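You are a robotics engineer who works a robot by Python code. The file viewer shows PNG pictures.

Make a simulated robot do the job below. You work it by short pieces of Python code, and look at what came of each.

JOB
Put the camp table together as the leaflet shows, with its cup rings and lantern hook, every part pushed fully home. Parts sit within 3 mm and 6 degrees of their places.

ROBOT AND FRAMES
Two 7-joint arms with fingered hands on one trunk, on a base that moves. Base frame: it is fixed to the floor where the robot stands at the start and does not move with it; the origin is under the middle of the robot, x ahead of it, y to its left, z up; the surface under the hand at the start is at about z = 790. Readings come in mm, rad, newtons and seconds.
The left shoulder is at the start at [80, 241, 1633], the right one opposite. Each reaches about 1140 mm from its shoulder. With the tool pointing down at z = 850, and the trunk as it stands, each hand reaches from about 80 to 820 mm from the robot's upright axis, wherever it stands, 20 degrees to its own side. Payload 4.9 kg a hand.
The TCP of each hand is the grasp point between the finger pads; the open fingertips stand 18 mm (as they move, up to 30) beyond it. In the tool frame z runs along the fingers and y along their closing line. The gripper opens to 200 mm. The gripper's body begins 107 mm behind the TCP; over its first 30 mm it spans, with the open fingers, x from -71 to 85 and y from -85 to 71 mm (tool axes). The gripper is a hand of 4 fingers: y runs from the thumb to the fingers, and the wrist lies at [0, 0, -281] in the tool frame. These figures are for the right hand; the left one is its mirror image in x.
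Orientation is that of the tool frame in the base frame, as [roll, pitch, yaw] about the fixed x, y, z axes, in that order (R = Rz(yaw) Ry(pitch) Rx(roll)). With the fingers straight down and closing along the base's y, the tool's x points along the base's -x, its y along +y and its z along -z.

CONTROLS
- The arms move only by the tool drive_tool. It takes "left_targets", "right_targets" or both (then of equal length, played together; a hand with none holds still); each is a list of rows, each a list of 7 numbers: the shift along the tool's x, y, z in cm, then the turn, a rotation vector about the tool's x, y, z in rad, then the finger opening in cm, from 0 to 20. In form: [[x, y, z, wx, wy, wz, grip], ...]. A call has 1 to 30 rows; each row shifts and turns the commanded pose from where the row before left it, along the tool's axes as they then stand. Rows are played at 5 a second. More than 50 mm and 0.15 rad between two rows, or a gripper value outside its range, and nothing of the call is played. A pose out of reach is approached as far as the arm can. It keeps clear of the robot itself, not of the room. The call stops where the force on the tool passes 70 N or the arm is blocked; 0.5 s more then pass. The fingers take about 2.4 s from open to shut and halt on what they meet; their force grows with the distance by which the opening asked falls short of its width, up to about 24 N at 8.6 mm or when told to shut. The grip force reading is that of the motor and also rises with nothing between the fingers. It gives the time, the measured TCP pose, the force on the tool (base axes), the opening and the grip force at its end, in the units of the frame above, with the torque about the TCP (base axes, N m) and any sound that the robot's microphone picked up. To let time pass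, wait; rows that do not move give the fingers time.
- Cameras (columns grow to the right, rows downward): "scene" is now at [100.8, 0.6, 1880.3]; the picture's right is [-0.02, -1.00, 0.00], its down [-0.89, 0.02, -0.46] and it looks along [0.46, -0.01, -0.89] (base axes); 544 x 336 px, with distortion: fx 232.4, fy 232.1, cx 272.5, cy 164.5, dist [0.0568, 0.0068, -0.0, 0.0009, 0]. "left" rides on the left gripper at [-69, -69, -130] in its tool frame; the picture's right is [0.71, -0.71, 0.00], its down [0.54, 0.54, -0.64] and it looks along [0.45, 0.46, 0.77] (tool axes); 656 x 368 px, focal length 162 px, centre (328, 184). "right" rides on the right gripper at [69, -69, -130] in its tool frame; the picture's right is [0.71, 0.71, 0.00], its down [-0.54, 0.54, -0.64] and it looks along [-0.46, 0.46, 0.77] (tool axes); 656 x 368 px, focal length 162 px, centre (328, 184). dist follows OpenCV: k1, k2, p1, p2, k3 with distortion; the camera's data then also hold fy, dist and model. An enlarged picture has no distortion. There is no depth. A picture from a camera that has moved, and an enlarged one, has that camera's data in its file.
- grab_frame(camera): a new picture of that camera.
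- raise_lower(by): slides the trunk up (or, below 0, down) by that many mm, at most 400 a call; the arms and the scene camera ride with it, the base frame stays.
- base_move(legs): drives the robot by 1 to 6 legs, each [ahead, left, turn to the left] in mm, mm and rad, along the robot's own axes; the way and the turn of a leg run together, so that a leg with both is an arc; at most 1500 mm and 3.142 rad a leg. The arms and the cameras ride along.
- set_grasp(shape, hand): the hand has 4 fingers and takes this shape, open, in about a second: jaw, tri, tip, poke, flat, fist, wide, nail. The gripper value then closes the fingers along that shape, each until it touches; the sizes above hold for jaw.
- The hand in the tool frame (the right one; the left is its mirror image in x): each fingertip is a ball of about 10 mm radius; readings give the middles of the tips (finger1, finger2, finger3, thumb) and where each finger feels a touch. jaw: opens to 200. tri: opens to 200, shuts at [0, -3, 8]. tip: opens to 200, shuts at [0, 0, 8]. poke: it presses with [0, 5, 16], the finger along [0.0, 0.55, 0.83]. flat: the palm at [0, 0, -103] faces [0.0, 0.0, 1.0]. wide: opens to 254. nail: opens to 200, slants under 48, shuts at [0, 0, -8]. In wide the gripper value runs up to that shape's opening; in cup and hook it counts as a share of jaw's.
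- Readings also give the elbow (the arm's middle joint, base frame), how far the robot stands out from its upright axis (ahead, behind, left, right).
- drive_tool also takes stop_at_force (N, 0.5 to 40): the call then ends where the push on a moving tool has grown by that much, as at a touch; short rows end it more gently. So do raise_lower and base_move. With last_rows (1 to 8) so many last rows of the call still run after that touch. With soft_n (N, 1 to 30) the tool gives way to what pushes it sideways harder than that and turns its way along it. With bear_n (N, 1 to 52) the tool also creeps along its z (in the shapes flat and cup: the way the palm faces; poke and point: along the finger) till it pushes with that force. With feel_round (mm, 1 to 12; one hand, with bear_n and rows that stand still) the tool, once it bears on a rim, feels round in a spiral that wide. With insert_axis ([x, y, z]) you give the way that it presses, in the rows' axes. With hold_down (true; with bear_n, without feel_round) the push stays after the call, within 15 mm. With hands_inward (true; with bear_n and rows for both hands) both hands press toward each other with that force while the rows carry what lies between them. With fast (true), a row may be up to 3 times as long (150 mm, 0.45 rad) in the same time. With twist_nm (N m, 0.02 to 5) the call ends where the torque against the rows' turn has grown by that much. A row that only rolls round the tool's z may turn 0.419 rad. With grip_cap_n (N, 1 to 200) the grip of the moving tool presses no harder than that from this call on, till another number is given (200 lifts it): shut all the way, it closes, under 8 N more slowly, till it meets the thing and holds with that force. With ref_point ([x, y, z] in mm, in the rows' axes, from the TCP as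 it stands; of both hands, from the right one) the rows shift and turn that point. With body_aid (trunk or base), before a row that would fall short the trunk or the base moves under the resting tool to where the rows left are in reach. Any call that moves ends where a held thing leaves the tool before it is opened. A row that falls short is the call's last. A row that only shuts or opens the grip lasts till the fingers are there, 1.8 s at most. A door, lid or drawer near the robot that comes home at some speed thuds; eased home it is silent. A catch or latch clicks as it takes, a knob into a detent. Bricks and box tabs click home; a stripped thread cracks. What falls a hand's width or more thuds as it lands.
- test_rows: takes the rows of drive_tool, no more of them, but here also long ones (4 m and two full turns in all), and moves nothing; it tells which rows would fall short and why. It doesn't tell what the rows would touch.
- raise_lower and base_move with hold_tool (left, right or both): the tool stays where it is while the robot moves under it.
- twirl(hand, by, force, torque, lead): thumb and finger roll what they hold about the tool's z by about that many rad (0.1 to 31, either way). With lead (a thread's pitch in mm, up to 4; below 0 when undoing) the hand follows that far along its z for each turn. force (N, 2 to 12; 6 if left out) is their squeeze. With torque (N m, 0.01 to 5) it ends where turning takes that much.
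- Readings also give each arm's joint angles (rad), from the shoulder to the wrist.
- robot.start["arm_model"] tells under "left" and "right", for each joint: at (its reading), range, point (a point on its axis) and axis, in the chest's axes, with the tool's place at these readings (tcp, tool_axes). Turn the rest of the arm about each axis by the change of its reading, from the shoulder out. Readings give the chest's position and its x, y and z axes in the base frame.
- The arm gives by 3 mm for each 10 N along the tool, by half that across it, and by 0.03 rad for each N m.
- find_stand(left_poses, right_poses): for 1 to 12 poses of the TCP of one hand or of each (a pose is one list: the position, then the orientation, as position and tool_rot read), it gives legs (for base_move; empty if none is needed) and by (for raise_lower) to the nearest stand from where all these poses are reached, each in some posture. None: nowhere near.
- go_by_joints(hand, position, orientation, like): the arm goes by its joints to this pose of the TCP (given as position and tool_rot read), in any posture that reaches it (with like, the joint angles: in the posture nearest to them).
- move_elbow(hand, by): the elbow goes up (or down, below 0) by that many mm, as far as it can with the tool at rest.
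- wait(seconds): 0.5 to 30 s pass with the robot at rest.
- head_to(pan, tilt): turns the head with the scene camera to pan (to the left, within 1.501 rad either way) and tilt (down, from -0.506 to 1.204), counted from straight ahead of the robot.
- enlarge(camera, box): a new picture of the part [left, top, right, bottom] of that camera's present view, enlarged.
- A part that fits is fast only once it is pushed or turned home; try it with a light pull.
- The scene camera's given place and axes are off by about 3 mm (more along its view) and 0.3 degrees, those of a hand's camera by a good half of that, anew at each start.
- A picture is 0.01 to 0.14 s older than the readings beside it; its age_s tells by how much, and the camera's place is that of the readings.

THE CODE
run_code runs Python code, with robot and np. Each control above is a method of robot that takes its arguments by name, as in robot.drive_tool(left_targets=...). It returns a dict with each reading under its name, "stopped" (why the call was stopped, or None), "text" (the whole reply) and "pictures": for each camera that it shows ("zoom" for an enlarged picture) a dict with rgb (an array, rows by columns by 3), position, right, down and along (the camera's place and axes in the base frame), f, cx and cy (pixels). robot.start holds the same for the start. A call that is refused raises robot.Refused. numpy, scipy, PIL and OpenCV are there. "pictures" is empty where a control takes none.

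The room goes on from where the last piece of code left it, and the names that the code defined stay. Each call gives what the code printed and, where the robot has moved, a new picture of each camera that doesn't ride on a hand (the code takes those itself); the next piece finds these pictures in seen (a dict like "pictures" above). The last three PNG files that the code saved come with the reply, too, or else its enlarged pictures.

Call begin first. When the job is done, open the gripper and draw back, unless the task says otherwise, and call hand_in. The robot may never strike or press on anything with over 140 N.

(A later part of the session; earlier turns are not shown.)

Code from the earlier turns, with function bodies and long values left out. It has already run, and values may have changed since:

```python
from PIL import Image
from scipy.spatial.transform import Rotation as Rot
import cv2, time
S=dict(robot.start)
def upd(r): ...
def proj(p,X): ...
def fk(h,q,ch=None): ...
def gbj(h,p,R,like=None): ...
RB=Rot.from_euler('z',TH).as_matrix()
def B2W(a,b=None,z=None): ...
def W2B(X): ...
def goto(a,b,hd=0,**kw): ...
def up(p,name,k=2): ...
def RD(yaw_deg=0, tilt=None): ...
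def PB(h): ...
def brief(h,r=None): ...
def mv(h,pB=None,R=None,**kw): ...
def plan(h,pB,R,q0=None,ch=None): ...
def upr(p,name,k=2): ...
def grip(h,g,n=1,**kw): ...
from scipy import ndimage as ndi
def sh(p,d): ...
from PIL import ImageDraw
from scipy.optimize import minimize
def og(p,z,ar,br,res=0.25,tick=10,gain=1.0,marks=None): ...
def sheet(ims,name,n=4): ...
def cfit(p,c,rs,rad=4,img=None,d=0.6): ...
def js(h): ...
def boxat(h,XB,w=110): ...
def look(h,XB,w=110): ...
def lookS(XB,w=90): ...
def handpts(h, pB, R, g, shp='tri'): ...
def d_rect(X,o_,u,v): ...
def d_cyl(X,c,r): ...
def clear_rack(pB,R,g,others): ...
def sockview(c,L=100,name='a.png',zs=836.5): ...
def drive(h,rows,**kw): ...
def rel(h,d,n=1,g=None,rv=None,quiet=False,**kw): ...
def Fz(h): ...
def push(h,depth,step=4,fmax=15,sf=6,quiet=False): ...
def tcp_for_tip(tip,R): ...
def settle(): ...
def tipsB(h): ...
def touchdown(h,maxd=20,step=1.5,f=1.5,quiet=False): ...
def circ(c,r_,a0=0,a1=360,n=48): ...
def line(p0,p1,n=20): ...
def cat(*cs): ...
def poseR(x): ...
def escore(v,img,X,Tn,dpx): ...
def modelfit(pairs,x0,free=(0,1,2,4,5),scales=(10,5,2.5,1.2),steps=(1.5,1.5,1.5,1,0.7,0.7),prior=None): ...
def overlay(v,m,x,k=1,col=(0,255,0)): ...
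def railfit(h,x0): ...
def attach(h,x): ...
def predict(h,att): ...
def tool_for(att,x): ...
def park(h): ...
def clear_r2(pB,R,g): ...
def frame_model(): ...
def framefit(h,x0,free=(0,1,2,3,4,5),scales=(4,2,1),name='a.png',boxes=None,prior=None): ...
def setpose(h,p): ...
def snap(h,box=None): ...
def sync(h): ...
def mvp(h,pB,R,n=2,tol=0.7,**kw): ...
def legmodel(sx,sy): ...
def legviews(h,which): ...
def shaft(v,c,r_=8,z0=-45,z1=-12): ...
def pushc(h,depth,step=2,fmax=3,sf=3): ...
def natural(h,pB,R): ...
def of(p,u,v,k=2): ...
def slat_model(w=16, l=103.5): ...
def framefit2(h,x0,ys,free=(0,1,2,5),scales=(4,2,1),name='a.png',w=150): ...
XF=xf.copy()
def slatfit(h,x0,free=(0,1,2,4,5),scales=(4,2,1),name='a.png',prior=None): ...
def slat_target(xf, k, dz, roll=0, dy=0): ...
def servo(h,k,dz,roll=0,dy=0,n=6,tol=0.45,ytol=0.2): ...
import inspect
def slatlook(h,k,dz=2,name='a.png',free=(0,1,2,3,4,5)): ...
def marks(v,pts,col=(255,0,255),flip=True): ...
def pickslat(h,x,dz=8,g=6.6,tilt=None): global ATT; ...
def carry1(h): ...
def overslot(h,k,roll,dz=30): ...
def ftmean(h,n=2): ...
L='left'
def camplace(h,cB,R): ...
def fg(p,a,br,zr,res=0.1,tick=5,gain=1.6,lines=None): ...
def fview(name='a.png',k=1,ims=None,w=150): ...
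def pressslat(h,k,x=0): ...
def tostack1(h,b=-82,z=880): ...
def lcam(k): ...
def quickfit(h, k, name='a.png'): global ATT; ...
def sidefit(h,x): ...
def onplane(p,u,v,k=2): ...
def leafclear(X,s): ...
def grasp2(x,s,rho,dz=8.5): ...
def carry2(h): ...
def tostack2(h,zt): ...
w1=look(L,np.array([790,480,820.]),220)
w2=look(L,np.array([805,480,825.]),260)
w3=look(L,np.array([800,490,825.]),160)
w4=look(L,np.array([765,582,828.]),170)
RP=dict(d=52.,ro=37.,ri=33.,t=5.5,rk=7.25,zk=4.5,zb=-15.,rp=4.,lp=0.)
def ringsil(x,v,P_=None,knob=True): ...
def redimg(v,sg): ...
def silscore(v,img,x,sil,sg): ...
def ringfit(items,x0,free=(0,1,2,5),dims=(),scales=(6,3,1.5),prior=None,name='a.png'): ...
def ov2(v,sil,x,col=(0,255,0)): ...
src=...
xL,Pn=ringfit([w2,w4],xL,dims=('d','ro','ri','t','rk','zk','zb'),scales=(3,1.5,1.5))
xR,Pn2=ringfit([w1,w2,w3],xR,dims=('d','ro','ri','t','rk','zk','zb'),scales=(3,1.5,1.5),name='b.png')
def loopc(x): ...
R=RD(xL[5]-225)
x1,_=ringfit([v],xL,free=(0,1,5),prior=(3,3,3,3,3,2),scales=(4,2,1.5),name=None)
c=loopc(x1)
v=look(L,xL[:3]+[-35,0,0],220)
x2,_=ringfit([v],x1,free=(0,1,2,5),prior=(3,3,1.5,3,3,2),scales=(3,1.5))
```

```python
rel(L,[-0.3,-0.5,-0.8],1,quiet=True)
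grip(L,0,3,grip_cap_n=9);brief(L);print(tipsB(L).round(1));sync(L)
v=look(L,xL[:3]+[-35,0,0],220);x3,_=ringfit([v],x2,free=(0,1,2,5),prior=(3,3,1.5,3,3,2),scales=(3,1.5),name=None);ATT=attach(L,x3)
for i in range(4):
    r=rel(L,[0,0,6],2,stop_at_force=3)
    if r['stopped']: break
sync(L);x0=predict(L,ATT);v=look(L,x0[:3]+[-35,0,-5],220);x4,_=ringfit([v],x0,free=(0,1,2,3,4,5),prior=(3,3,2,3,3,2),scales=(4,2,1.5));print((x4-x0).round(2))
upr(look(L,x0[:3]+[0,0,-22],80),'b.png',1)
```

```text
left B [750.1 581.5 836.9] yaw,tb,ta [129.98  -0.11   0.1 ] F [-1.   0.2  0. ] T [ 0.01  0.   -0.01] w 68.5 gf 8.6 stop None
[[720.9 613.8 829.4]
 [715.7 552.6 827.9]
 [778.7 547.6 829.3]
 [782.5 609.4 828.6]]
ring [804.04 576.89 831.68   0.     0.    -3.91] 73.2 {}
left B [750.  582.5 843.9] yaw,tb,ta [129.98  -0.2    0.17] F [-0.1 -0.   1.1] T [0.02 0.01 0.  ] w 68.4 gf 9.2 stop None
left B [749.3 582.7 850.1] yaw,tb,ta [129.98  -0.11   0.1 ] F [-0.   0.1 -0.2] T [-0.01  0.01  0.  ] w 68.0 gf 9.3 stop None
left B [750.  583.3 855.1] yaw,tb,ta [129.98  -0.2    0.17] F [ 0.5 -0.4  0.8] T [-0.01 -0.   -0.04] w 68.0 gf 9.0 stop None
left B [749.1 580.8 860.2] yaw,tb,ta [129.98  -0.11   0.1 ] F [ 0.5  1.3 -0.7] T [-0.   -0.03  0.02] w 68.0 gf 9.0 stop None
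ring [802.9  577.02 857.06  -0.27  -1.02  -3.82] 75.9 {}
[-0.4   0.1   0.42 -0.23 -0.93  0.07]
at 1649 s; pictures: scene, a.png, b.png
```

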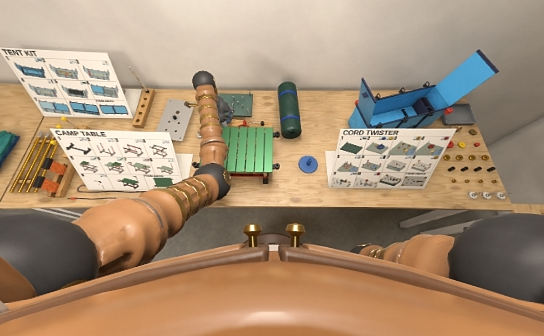

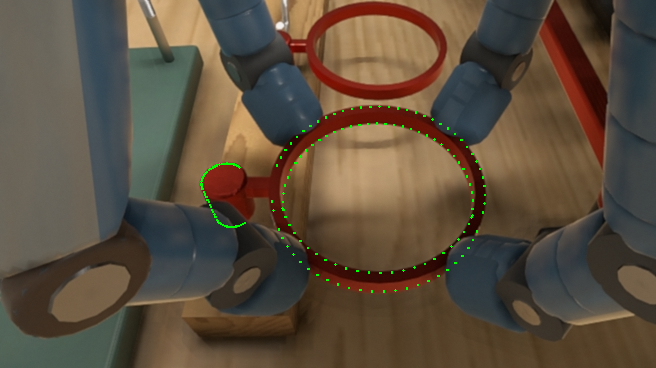

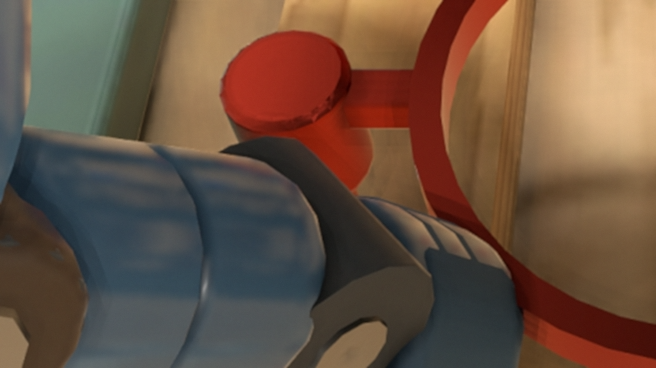

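```python
ATT=attach(L,np.r_[x4[:3],x0[3],(x0[4]+x4[4])/2,x4[5]])
mv(L,[770,582,885],None,quiet=True,stop_at_force=3);mv(L,[775,582,1030],None,quiet=True);mv(L,[650,610,1030],RD(-227));js(L)
goto(-100,330);js(L)
mv(L,[452,625,1020],RD(-227));js(L);sync(L)
Rf=poseR(XF);SK={'FL':XF[:3]+Rf@[-75,166.5,5.2],'FR':XF[:3]+Rf@[-75,-166.5,5.2],'BR':XF[:3]+Rf@[75,-166.5,5.2]};print(SK)
upr(snap(L),'b.png',2);v=look(L,SK['FL'],110);upr(v,'a.png',1)
```

```text
left B [ 650.4  611.9 1028.2] yaw,tb,ta [132.67   0.07  -0.22] F [-0.2  0.4 -0.5] T [0.   0.02 0.  ] w 67.9 gf 9.0 stop None
left [-0.728, 0.438, 1.038, 1.819, -0.412, -2.016, -2.847] elbow [ 289.  457. 1168.]
base [-102.854  326.836    0.001] None
left [-0.728, 0.44, 1.037, 1.817, -0.414, -2.016, -2.847] elbow [ 161.  459. 1167.]
left B [ 450.3  625.8 1017.2] yaw,tb,ta [132.9   -0.25  -0.32] F [-0.7 -1.1  0.2] T [0.06 0.04 0.04] w 67.9 gf 9.1 stop None
left [-1.035, 0.414, 1.417, 1.988, -0.447, -2.007, -2.964] elbow [ 107.  432. 1155.]
{'FL': array([504.01782194, 641.30075084, 950.97902161]), 'FR': array([499.15347961, 308.336281  , 950.97902161]), 'BR': array([649.13747503, 306.14513581, 950.97902161])}
at 1656 s; pictures: scene, b.png, a.png
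```

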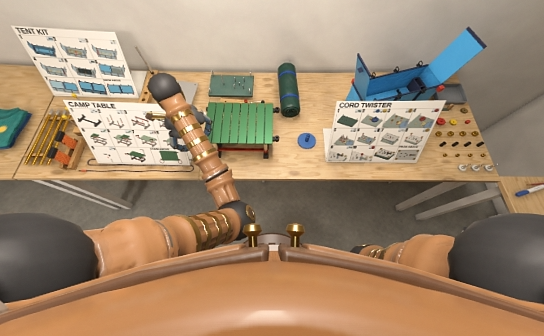

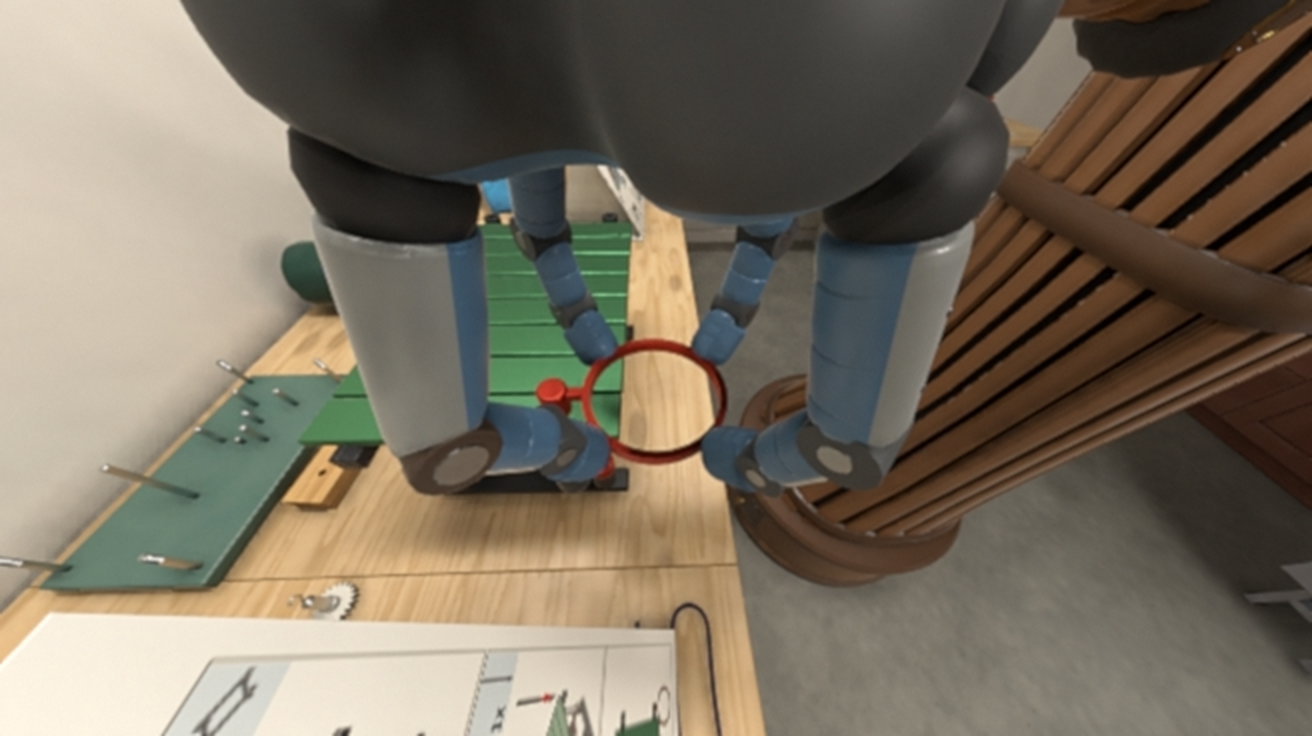

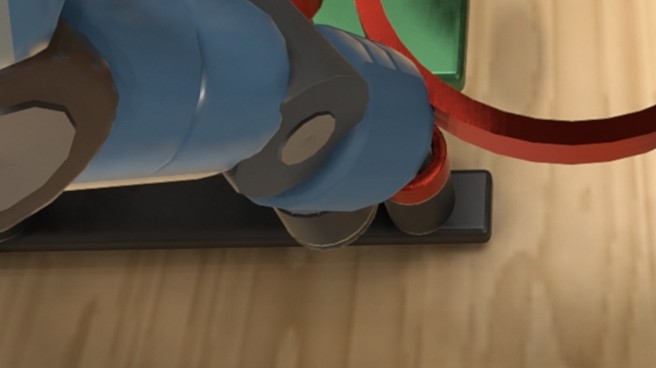

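```python
mv(L,[500,650,1005],RD(-227),quiet=True);upd(robot.move_elbow(hand=L,by=-150));js(L);sync(L)
vS=look(L,SK['FL']+[0,-25,0],170);upr(vS,'a.png',2)
def rcamR(az,tilt=-22,yaw0=-112): return RB@Rot.from_euler('z',az,degrees=True).as_matrix()@RB.T@RD(yaw0,(0,tilt))
h='right';grip(h,3,1)
mv(h,[300,-200,920],RD(-80),quiet=True);js(h);mv(h,[380,150,900],RD(-70),quiet=True);js(h)
R=rcamR(45);pt=camplace(h,[250,388,955],R);print(pt);mv(h,pt,R);js(h);sync(h)
upr(snap(h),'b.png',2)
```

```text
left [-0.618, 0.33, 0.944, 1.82, -0.295, -2.004, -2.822] elbow [ 136.  502. 1147.]
right [-0.932, 0.227, 1.847, 1.93, -0.23, -1.857, -1.161] elbow [  67.  140. 1124.]
right [-1.541, 0.726, 2.044, 1.955, -0.625, -1.562, -0.981] elbow [  27.  372. 1214.]
[372.32762168 384.20520369 849.18244907]
right B [372.7 385.8 847.4] yaw,tb,ta [-65.16 -15.02  15.69] F [ 0.1 -0.1  0.6] T [-0.01 -0.03 -0.03] w 29.3 gf 0.0 stop None
right [-1.763, 0.962, 2.246, 1.813, -0.356, -1.101, -0.993] elbow [ -55.  441. 1285.]
at 1668 s; pictures: scene, a.png, b.png
```

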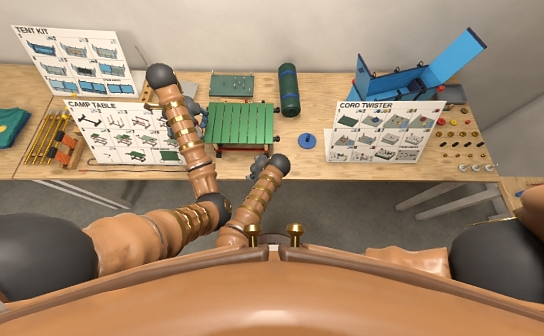

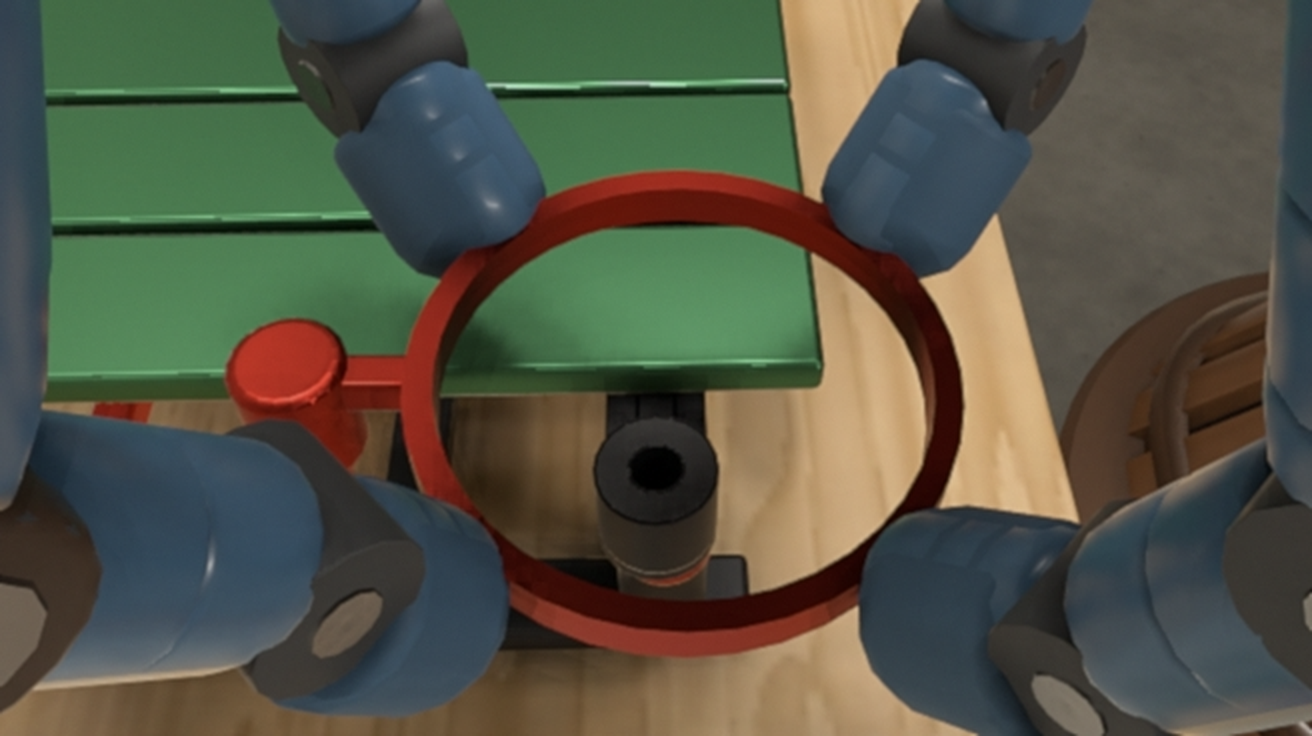

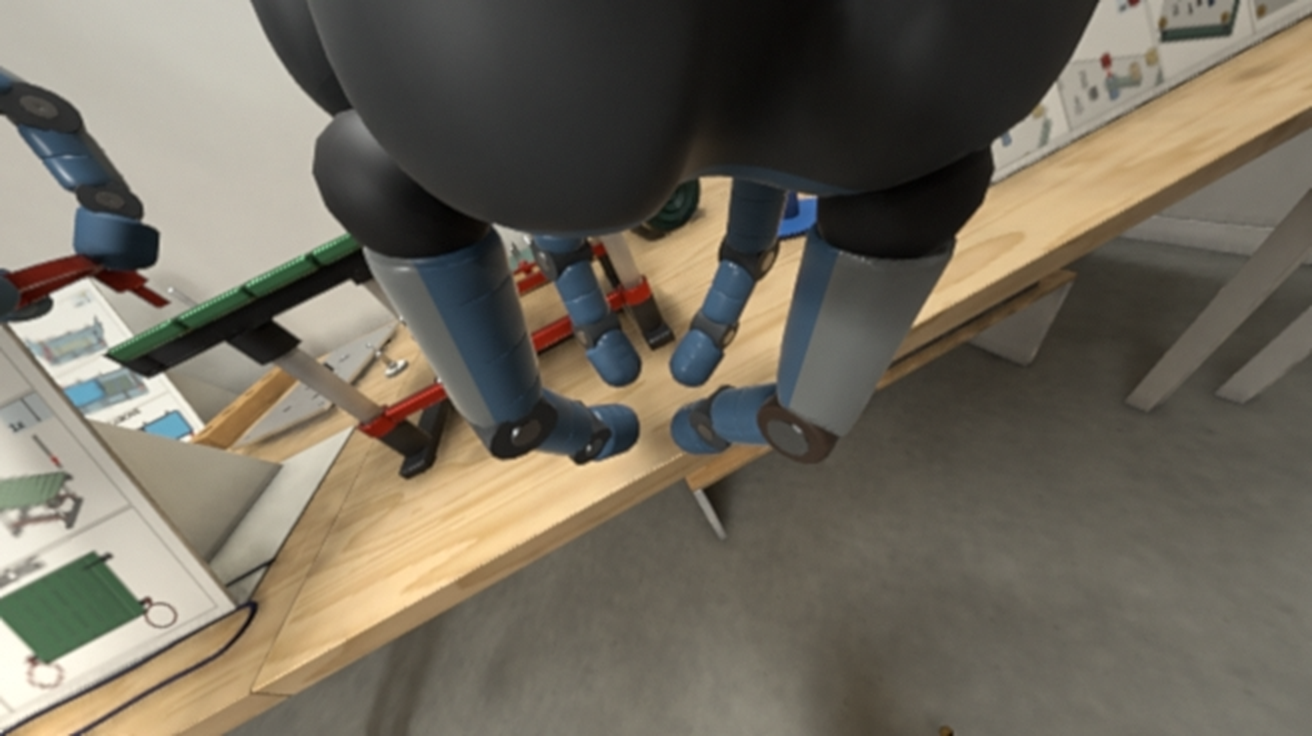

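```python
upd(robot.move_elbow(hand=h,by=-200));js(h);sync(h)
def vg(p,c,w=40,zr=(935,1005),res=0.1,gain=1.4,marks=()):
    # upright view on the vertical plane through c that faces the camera; ticks: mm to the left of c
    C=W2B(p['position']);u=(np.array(c[:2])-C[:2]);u/=np.linalg.norm(u);n=np.array([-u[1],u[0]])
    nz=int((zr[1]-zr[0])/res);nb=int(2*w/res);zz=zr[1]-res*np.arange(nz);ss=w-res*np.arange(nb);Z,Sg=np.meshgrid(zz,ss,indexing='ij')
    X=B2W(np.stack([c[0]+n[0]*Sg.ravel(),c[1]+n[1]*Sg.ravel(),Z.ravel()],1));uv=proj(p,X).astype(np.float32).reshape(nz,nb,2)
    im=cv2.remap(np.ascontiguousarray(p['rgb']),uv[...,0],uv[...,1],cv2.INTER_CUBIC);im=(255*(im/255.)**(1/gain)).astype(np.uint8)
    I=Image.fromarray(im);d=ImageDraw.Draw(I)
    for z in np.arange(np.ceil(zr[0]/5)*5,zr[1],5): y=(zr[1]-z)/res;d.line([0,y,8,y],fill=(0,0,255));d.text((10,y-5),'%g'%z,fill=(0,0,255))
    for s in np.arange(-np.floor(w/5)*5,w,5): x=(w-s)/res;d.line([x,0,x,8],fill=(0,0,255));d.text((x-6,10),'%g'%s,fill=(0,0,255))
    print('left dir',n.round(2),'cam',C.round())
    return np.array(I)
sync(L);x0=predict(L,ATT);vv=look(L,x0[:3]+[-35,0,-5],220);x4,_=ringfit([vv],x0,free=(0,1,5),prior=(3,3,2,3,3,2),scales=(3,1.5),name=None);ATT=attach(L,x4)
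v=look(h,x4[:3]+[-10,0,-15],110);i1=vg(v,x4,w=45,zr=(945,1015))
cS,sS=cfit(vS,SK['FL'],[(4.25,1)],rad=3);cS2,sS2=cfit(vS,SK['FL'],[(10.25,-1)],rad=3);print(cS,sS,cS2,sS2)
sheet([i1,og(vS,951,(460,540),(600,665),res=0.12,gain=1.8,marks=[(cS[0],cS[1],4.25,10.25)])],'a.png',2)
```

```text
right [-1.843, 0.878, 2.203, 1.815, -0.328, -1.14, -0.873] elbow [ -76.  415. 1257.]
ring [553.54 650.28 996.11  -0.22  -0.27  -1.53] 67.8 {}
left dir [-0.65  0.76] cam [251. 389. 955.]
[504.40932584 637.61691295 950.97902161] 0.999645471572876 [502.71040006 637.0861024  950.97902161] 0.10608623921871185
at 1669 s; pictures: scene, a.png
```

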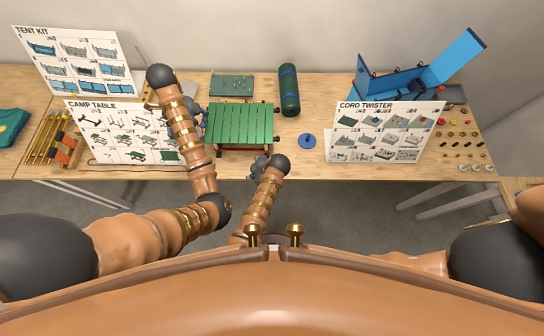

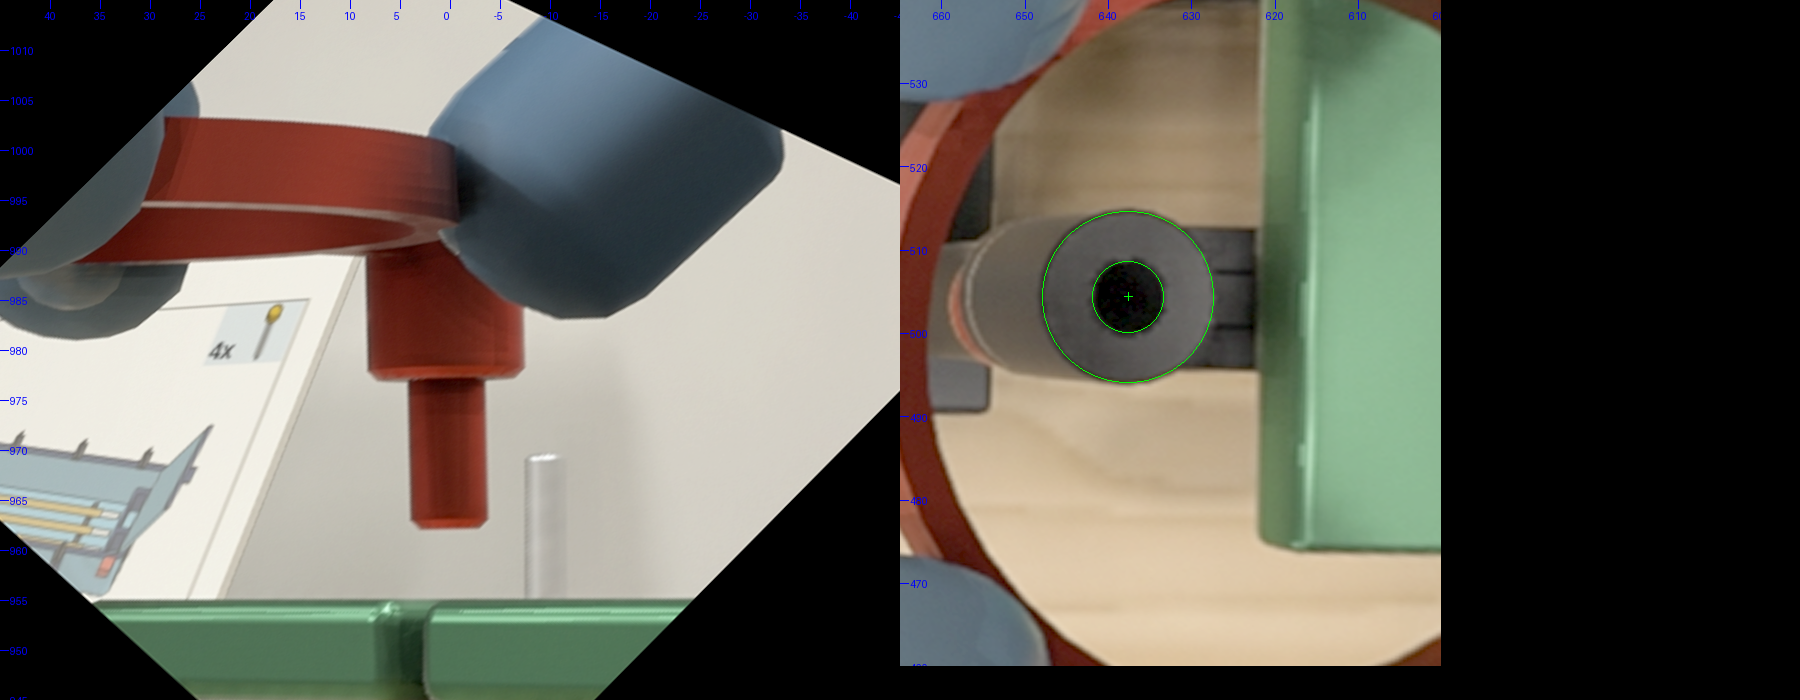

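```python
def ringpose(h,name=None):
    global ATT
    sync(h);x0=predict(h,ATT);vv=look(h,x0[:3]+[-25,0,-12],240)
    x,_=ringfit([vv],x0,free=(0,1,5),prior=(3,3,2,3,3,2),scales=(3,1.5),name=None);ATT=attach(h,x);return x,vv
xt=np.r_[504.4,638.2,992,0,0,-0.8];pt,Rt=tool_for(ATT,xt)
mv(L,pt+[0,0,12],Rt,quiet=True);mvp(L,pt,Rt,stop_at_force=2.5);js(L)
x,vv=ringpose(L)
v=look(h,np.array([504,638,958.]),110);i1=vg(v,[504.4,638.2],w=30,zr=(925,990))
sheet([i1,og(vv,951,(460,540),(560,665),res=0.15,gain=1.5)],'a.png',2)
```

```text
!! left hand out of reach, approached as far as the arm can: row 1 (row 1: the arm would meet the other arm; short by 13.0 mm and 0.0 rad)
  !! left hand out of reach, approached as far as the arm can: row 1 (row 1: the arm would meet the other arm; short by 37.0 mm and 0.0 rad)
left B [ 487.6  649.1 1002.9] yaw,tb,ta [133.15   0.27  -0.19] F [ 0.2 -0.3  0.4] T [ 0.01 -0.01 -0.01] w 68.6 gf 8.7 stop stopped in row 1 (left hand): the arm was blocked (arm near the other arm); the commanded pose is now the measured one
left [-0.709, 0.323, 1.038, 1.862, -0.307, -2.014, -2.829] elbow [ 124.  493. 1143.]
ring [540.48 648.01 997.97  -0.29  -0.2   -0.74] 70.2 {}
left dir [-0.7   0.71] cam [251. 389. 955.]
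at 1673 s; pictures: scene, a.png
```

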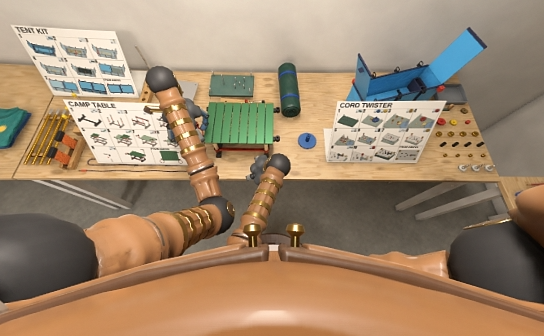

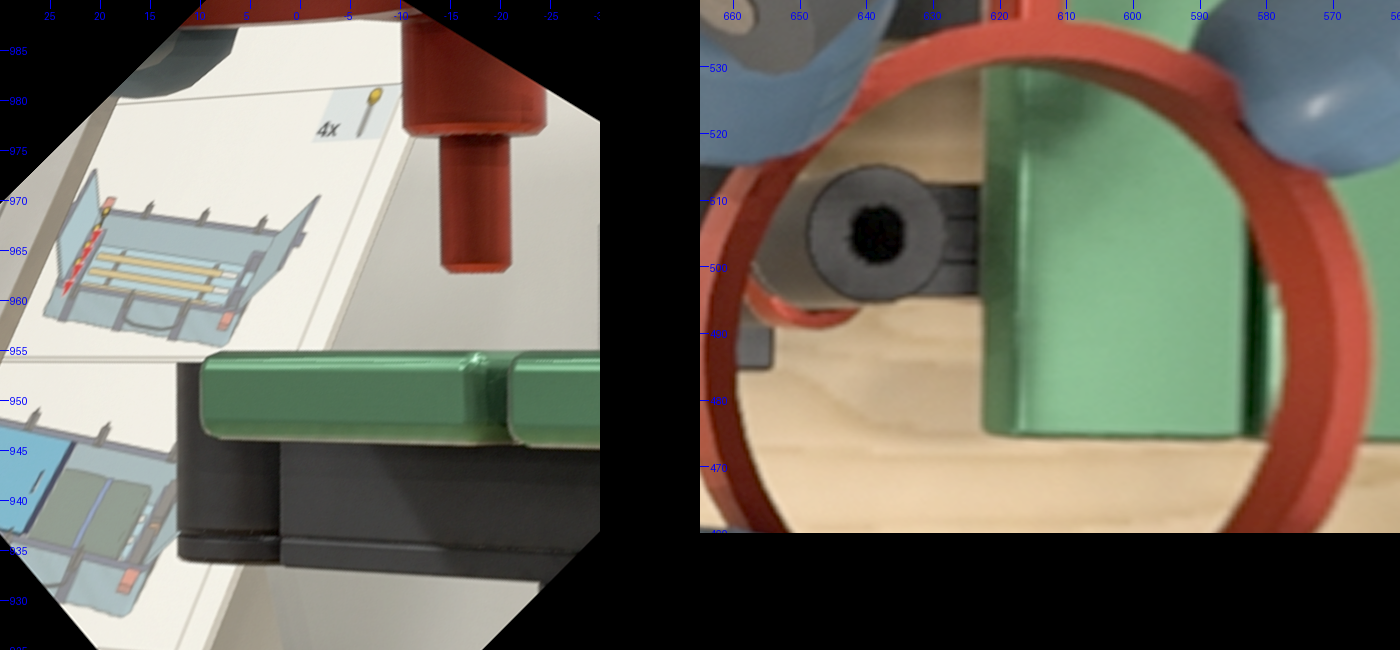

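```python
mv(h,[350,200,900],RD(-80));js(h);mv(h,[360,-50,900],RD(-80));js(h)
upd(robot.move_elbow(hand=h,by=-200));js(h)
q0=np.array(S[h+'_joint angles']);tp=np.array([390,130,890.])
q=plan(h,tp,RD(-70),[0.5,0.3,-0.6,1.8,0.15,-1.8,-0.4])
print(np.array([W2B(fk(h,q0+(q-q0)*t)[0]).round() for t in np.linspace(0,1,7)]))
```

```text
right B [348.5 201.6 900.2] yaw,tb,ta [-80.02  -0.24  -0.19] F [-0.3 -0.1 -0.8] T [-0.01  0.01  0.04] w 29.3 gf 0.1 stop None
right [-1.627, 0.862, 2.128, 1.99, -0.702, -1.464, -0.796] elbow [  -3.  414. 1255.]
right B [360.2 -53.5 895.5] yaw,tb,ta [-79.96   0.36   0.52] F [0.1 1.  0.2] T [0.02 0.02 0.02] w 29.3 gf 0.2 stop None
right [-1.187, 0.51, 1.99, 1.934, -0.463, -1.703, -1.094] elbow [  93.  265. 1164.]
right [-1.822, 0.169, 2.297, 1.932, -0.127, -1.82, -0.688] elbow [  -3.  143. 1119.]
q [ 0.5  -0.11 -0.55  1.9  -0.06 -1.81 -0.31] err 0.0 0.0 elbow [ -21.  113. 1114.] wrist [ 390.  130. 1171.]
[[358. -54. 897.]
 [417. -43. 930.]
 [447. -37. 948.]
 [452. -24. 947.]
 [436.   5. 929.]
 [411.  56. 905.]
 [390. 130. 890.]]
at 1679 s; pictures: scene
```

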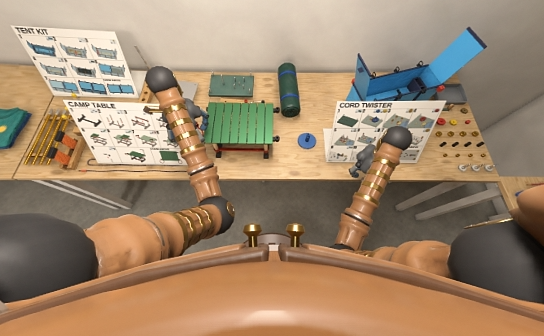

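```python
rel(L,[0,0,12],1,quiet=True);goto(-190,328)
q0=np.array(S[h+'_joint angles']);tp=np.array([370,-20,900.])
q=plan(h,tp,RD(-80),[-0.3,0.2,0.55,1.75,0,-1.8,-0.6])
path=np.array([W2B(fk(h,q0+(q-q0)*t)[0]).round() for t in np.linspace(0,1,7)]);print(path)
if path[:,0].max()<400 and path[:,2].min()>860: gbj(h,B2W(tp),RD(-80),q)
```

```text
base [-187.756  333.329    0.002] None
q [-0.3   0.1   0.57  1.73 -0.06 -1.81 -0.45] err 0.0 0.0 elbow [ -25.   91. 1121.] wrist [ 370.  -20. 1181.]
[[270. -54. 898.]
 [301. -37. 904.]
 [328. -27. 909.]
 [349. -22. 913.]
 [363. -20. 914.]
 [370. -20. 909.]
 [370. -20. 900.]]
right B [369.9 -19.8 900.1] yaw,tb,ta [-80.08   0.04   0.4 ] F [0.1 0.6 0.2] T [0.   0.   0.02] w 29.3 gf 0.1 stop None
[-0.326, 0.087, 0.597, 1.749, -0.045, -1.819, -0.456] [-1.7, 94.2, 1121.7]
at 1689 s; pictures: scene
```

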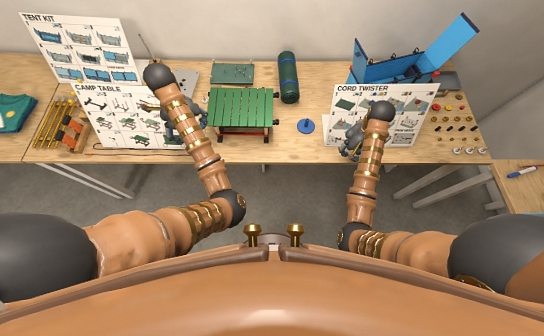

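```python
mv(L,[490,648,1008],RD(-226.3),quiet=True);upd(robot.move_elbow(hand=L,by=-150));js(L)
R=rcamR(45);pt=camplace(h,[250,388,957],R);mv(h,[400,200,880],RD(-70),quiet=True);mv(h,pt,R);js(h);sync(h)
x,vv=ringpose(L)
SKZ=954.
cS,sS=cfit(vv,[504.4,639.6,SKZ],[(4.25,1)],rad=6);print(cS,sS)
xt=np.r_[cS[0],cS[1],SKZ+32.5+6,0,0,-0.8];pt,Rt=tool_for(ATT,xt)
mv(L,pt+[0,0,8],Rt,quiet=True);mvp(L,pt,Rt,stop_at_force=2.5);js(L)
x,v2=ringpose(L)
v=look(h,np.array([504,638,958.]),110);i1=vg(v,cS,w=30,zr=(925,990))
sheet([i1,og(vv,SKZ,(460,540),(600,665),res=0.125,gain=1.5,marks=[(cS[0],cS[1],4.25,10.25)]),og(v2,SKZ,(460,540),(600,665),res=0.125,gain=1.5,marks=[(cS[0],cS[1],4.25,10.25)])],'a.png',3)
```

```text
left [-0.23, 0.393, 0.475, 1.628, -0.19, -1.967, -2.667] elbow [  98.  545. 1163.]
right B [370.9 385.6 851.6] yaw,tb,ta [-64.78 -15.44  15.51] F [ 0.3 -0.7 -0.4] T [-0.02  0.03  0.01] w 29.3 gf 0.1 stop None
right [-0.71, -0.002, 0.202, 1.669, 0.101, -1.295, 0.093] elbow [ -71.  108. 1117.]
ring [ 540.09  647.83 1000.69   -0.05   -0.8    -0.34] 70.0 {}
[503.83966675 640.47254639 954.        ] 0.9996113181114197
left B [450.7 642.1 998.7] yaw,tb,ta [133.16   0.35   0.42] F [ 0.3 -0.2 -0.7] T [-0.02  0.    0.01] w 68.0 gf 9.4 stop None
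left [-0.36, 0.33, 0.604, 1.721, -0.209, -1.986, -2.691] elbow [  73.  532. 1153.]
ring [503.79 640.97 993.75   0.32  -0.11  -0.88] 71.5 {}
left dir [-0.7   0.71] cam [248. 386. 956.]
at 1701 s; pictures: scene, a.png
```

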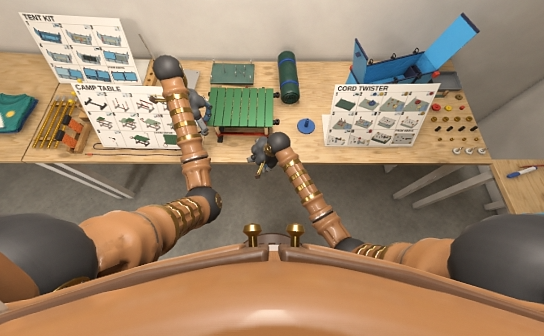

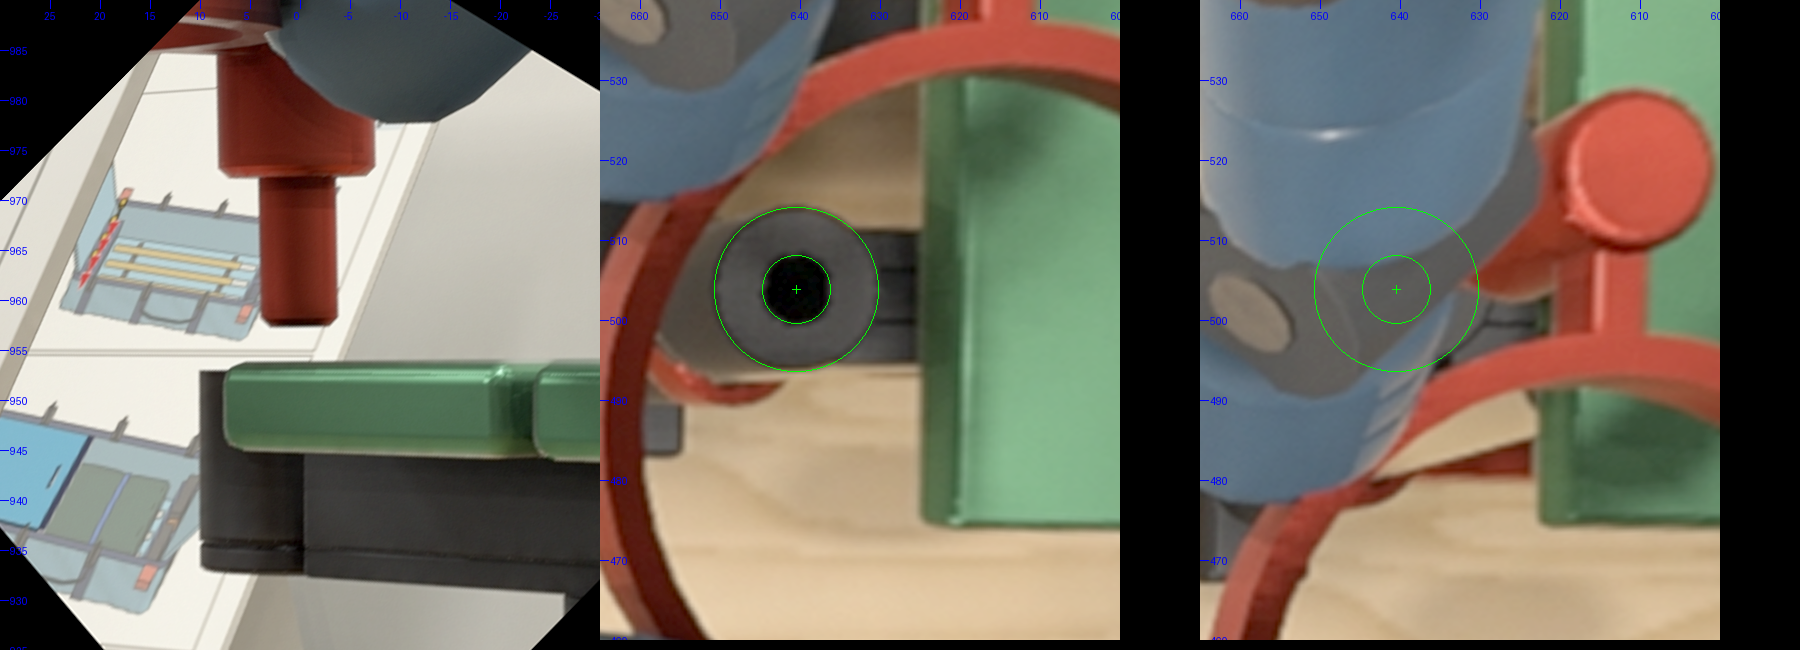

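```python
rel(L,[0,-0.4,-2.5],1,quiet=True)
i1=vg(look(h,np.array([504,638,958.]),110),cS,w=30,zr=(925,990))
pushc(L,7,step=1.4,fmax=1.2,sf=2)
i2=vg(look(h,np.array([504,638,958.]),110),cS,w=30,zr=(925,990))
sheet([i1,i2],'a.png',2)
```

```text
left dir [-0.7   0.71] cam [248. 386. 956.]
  z [451.2 642.5 993.8] F [-0.5  0.2 -0.5] T [0.01 0.   0.03] 
  z [450.3 642.5 993.8] F [-1.8  0.5  1.1] T [ 0.03 -0.02  0.03] 
  z [450.5 642.7 993.8] F [-0.3 -0.4  0.8] T [-0.02  0.   -0.03] STOP
left dir [-0.7   0.71] cam [248. 386. 956.]
at 1704 s; pictures: scene, a.png
```

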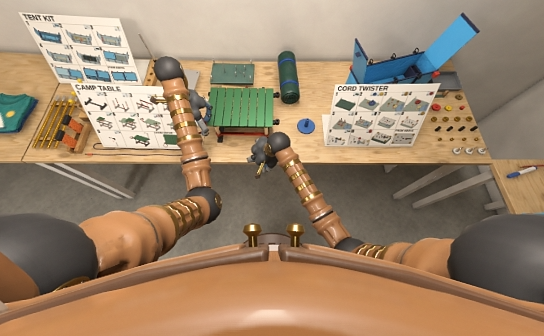

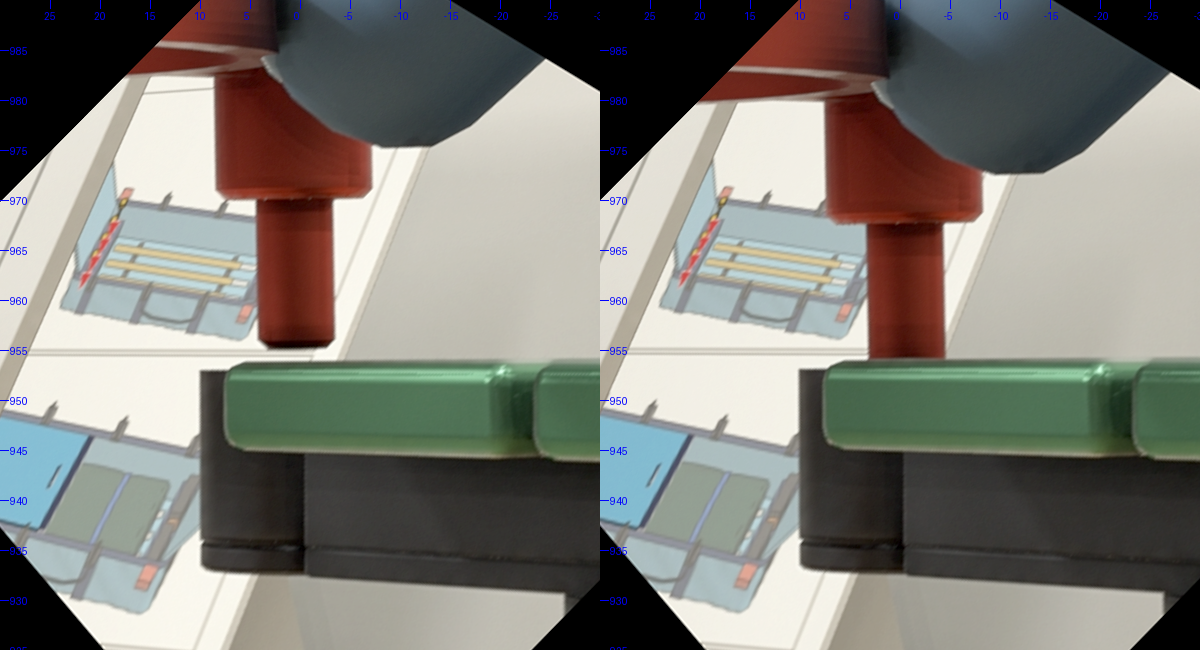

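```python
sync(L);x0=predict(L,ATT);v3=look(L,x0[:3]+[-18,-8,-15],150)
x,_=ringfit([v3],x0,free=(0,1,5),prior=(3,3,2,3,3,2),scales=(3,1.5),name=None)
zt=x[2]-32.5
sheet([og(vv,SKZ,(462,522),(600,660),res=0.1,tick=5,gain=1.5,marks=[(cS[0],cS[1],4.25,10.25),(cS[0]-30,cS[1]-21.1)]),og(v3,zt,(462,522),(600,660),res=0.1,tick=5,gain=1.5,marks=[(x[0],x[1],4.25,10.25),(x[0]-30,x[1]-21.1)]),ov2(v3,ringsil(x,v3),x)],'a.png',3)
```

```text
ring [503.81 641.21 988.81   0.22  -0.21  -1.03] 64.7 {}
at 1704 s; pictures: scene, a.png
```

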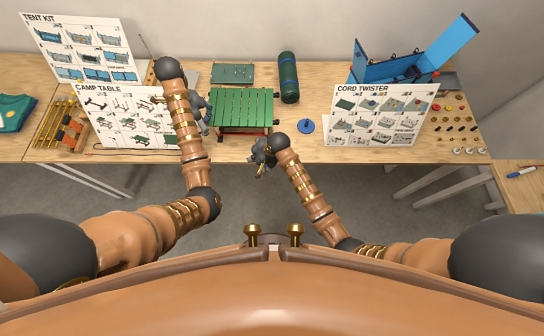

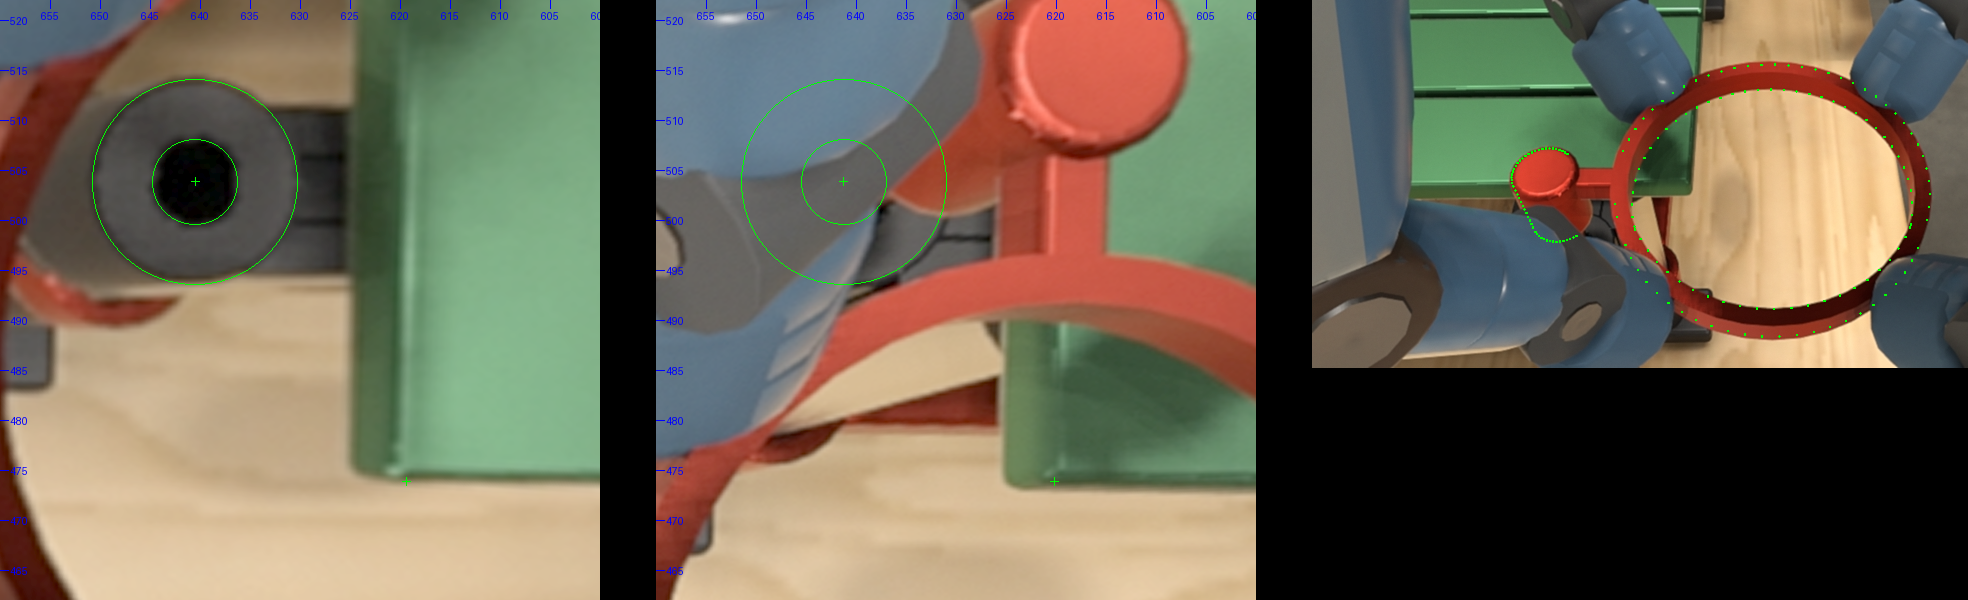

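```python
rel(L,[-0.8,-0.45,0.7],1)
pushc(L,7,step=1.4,fmax=1.2,sf=2)
i2=vg(look(h,np.array([504,638,958.]),110),cS,w=30,zr=(925,990))
sheet([i2],'a.png',2)
```

```text
left B [449.7 642.5 994.1] yaw,tb,ta [133.13   0.17   0.31] F [-0.1 -0.2 -0.2] T [ 0.04  0.02 -0.01] w 68.3 gf 9.3 stop None
  z [450.8 643.2 993.7] F [ 0.9 -0.9  1.2] T [-0.03 -0.04  0.02] 
  z [451.7 641.9 991.2] F [-1.3 -1.3 -0.1] T [-0.05 -0.01 -0.09] 
  z [450.1 642.2 989.6] F [ 0.8 -1.  -1. ] T [-0.05 -0.01 -0.04] 
  z [450.8 642.2 988.4] F [-0.4 -0.1  0.2] T [-0.01 -0.03 -0.03] 
  z [450.6 642.5 986.7] F [ 1.4 -1.6  0. ] T [-0.02 -0.07 -0.02] 
left dir [-0.7   0.71] cam [248. 386. 956.]
at 1708 s; pictures: scene, a.png
```

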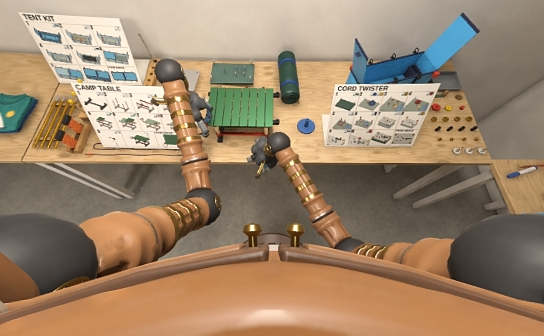

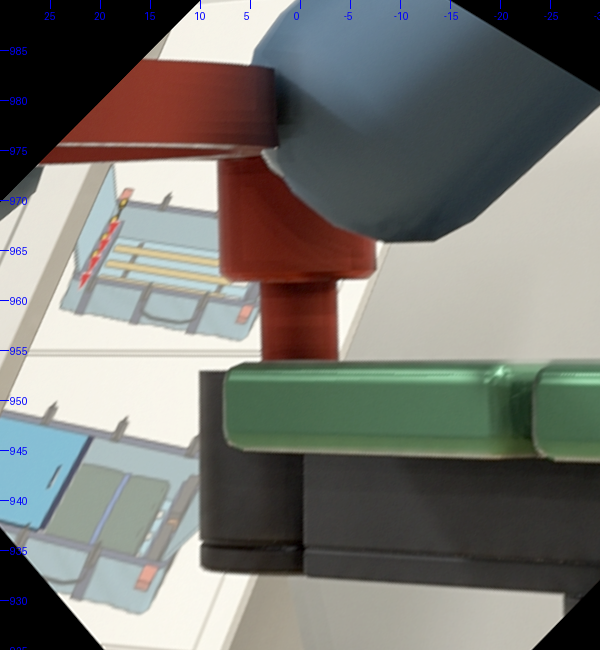

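```python
rel(L,[0.15,-0.3,0],1,quiet=True)
heard=pushc(L,10.5,step=1.5,fmax=2.5,sf=3);print(heard)
x,vv2=ringpose(L)
i2=vg(look(h,np.array([504,638,958.]),110),cS,w=30,zr=(925,990))
sheet([i2,ov2(vv2,ringsil(x,vv2),x)],'a.png',2)
```

```text
z [450.4 642.4 987.6] F [ 0.2 -0.2  0.3] T [ 0.01 -0.02 -0.03] 
  z [451.8 641.4 984.1] F [ 0.7 -1.4  0.4] T [-0.06 -0.05  0.01] 
  z [451.1 642.  983.7] F [ 2.3 -0.4  1.3] T [ 0.   -0.11 -0.02] 
  z [451.1 640.8 980.7] F [ 0.9 -0.7  0.5] T [-0.   -0.06  0.06] 
  z [451.3 642.  979. ] F [ 0.6 -0.3 -0.4] T [-0.01 -0.01  0.  ] 
  z [449.3 641.6 978.4] F [ 0.5 -0.9 -0.2] T [0.04 0.02 0.04] 
  >> heard: snap
  z [449.4 641.7 978.2] F [1.8 1.3 2.2] T [-0.05  0.03 -0.02] STOP
['snap']
ring [504.86 640.92 974.1    0.3   -0.13  -0.49] 72.0 {}
left dir [-0.7   0.71] cam [248. 386. 956.]
at 1714 s; pictures: scene, a.png
```

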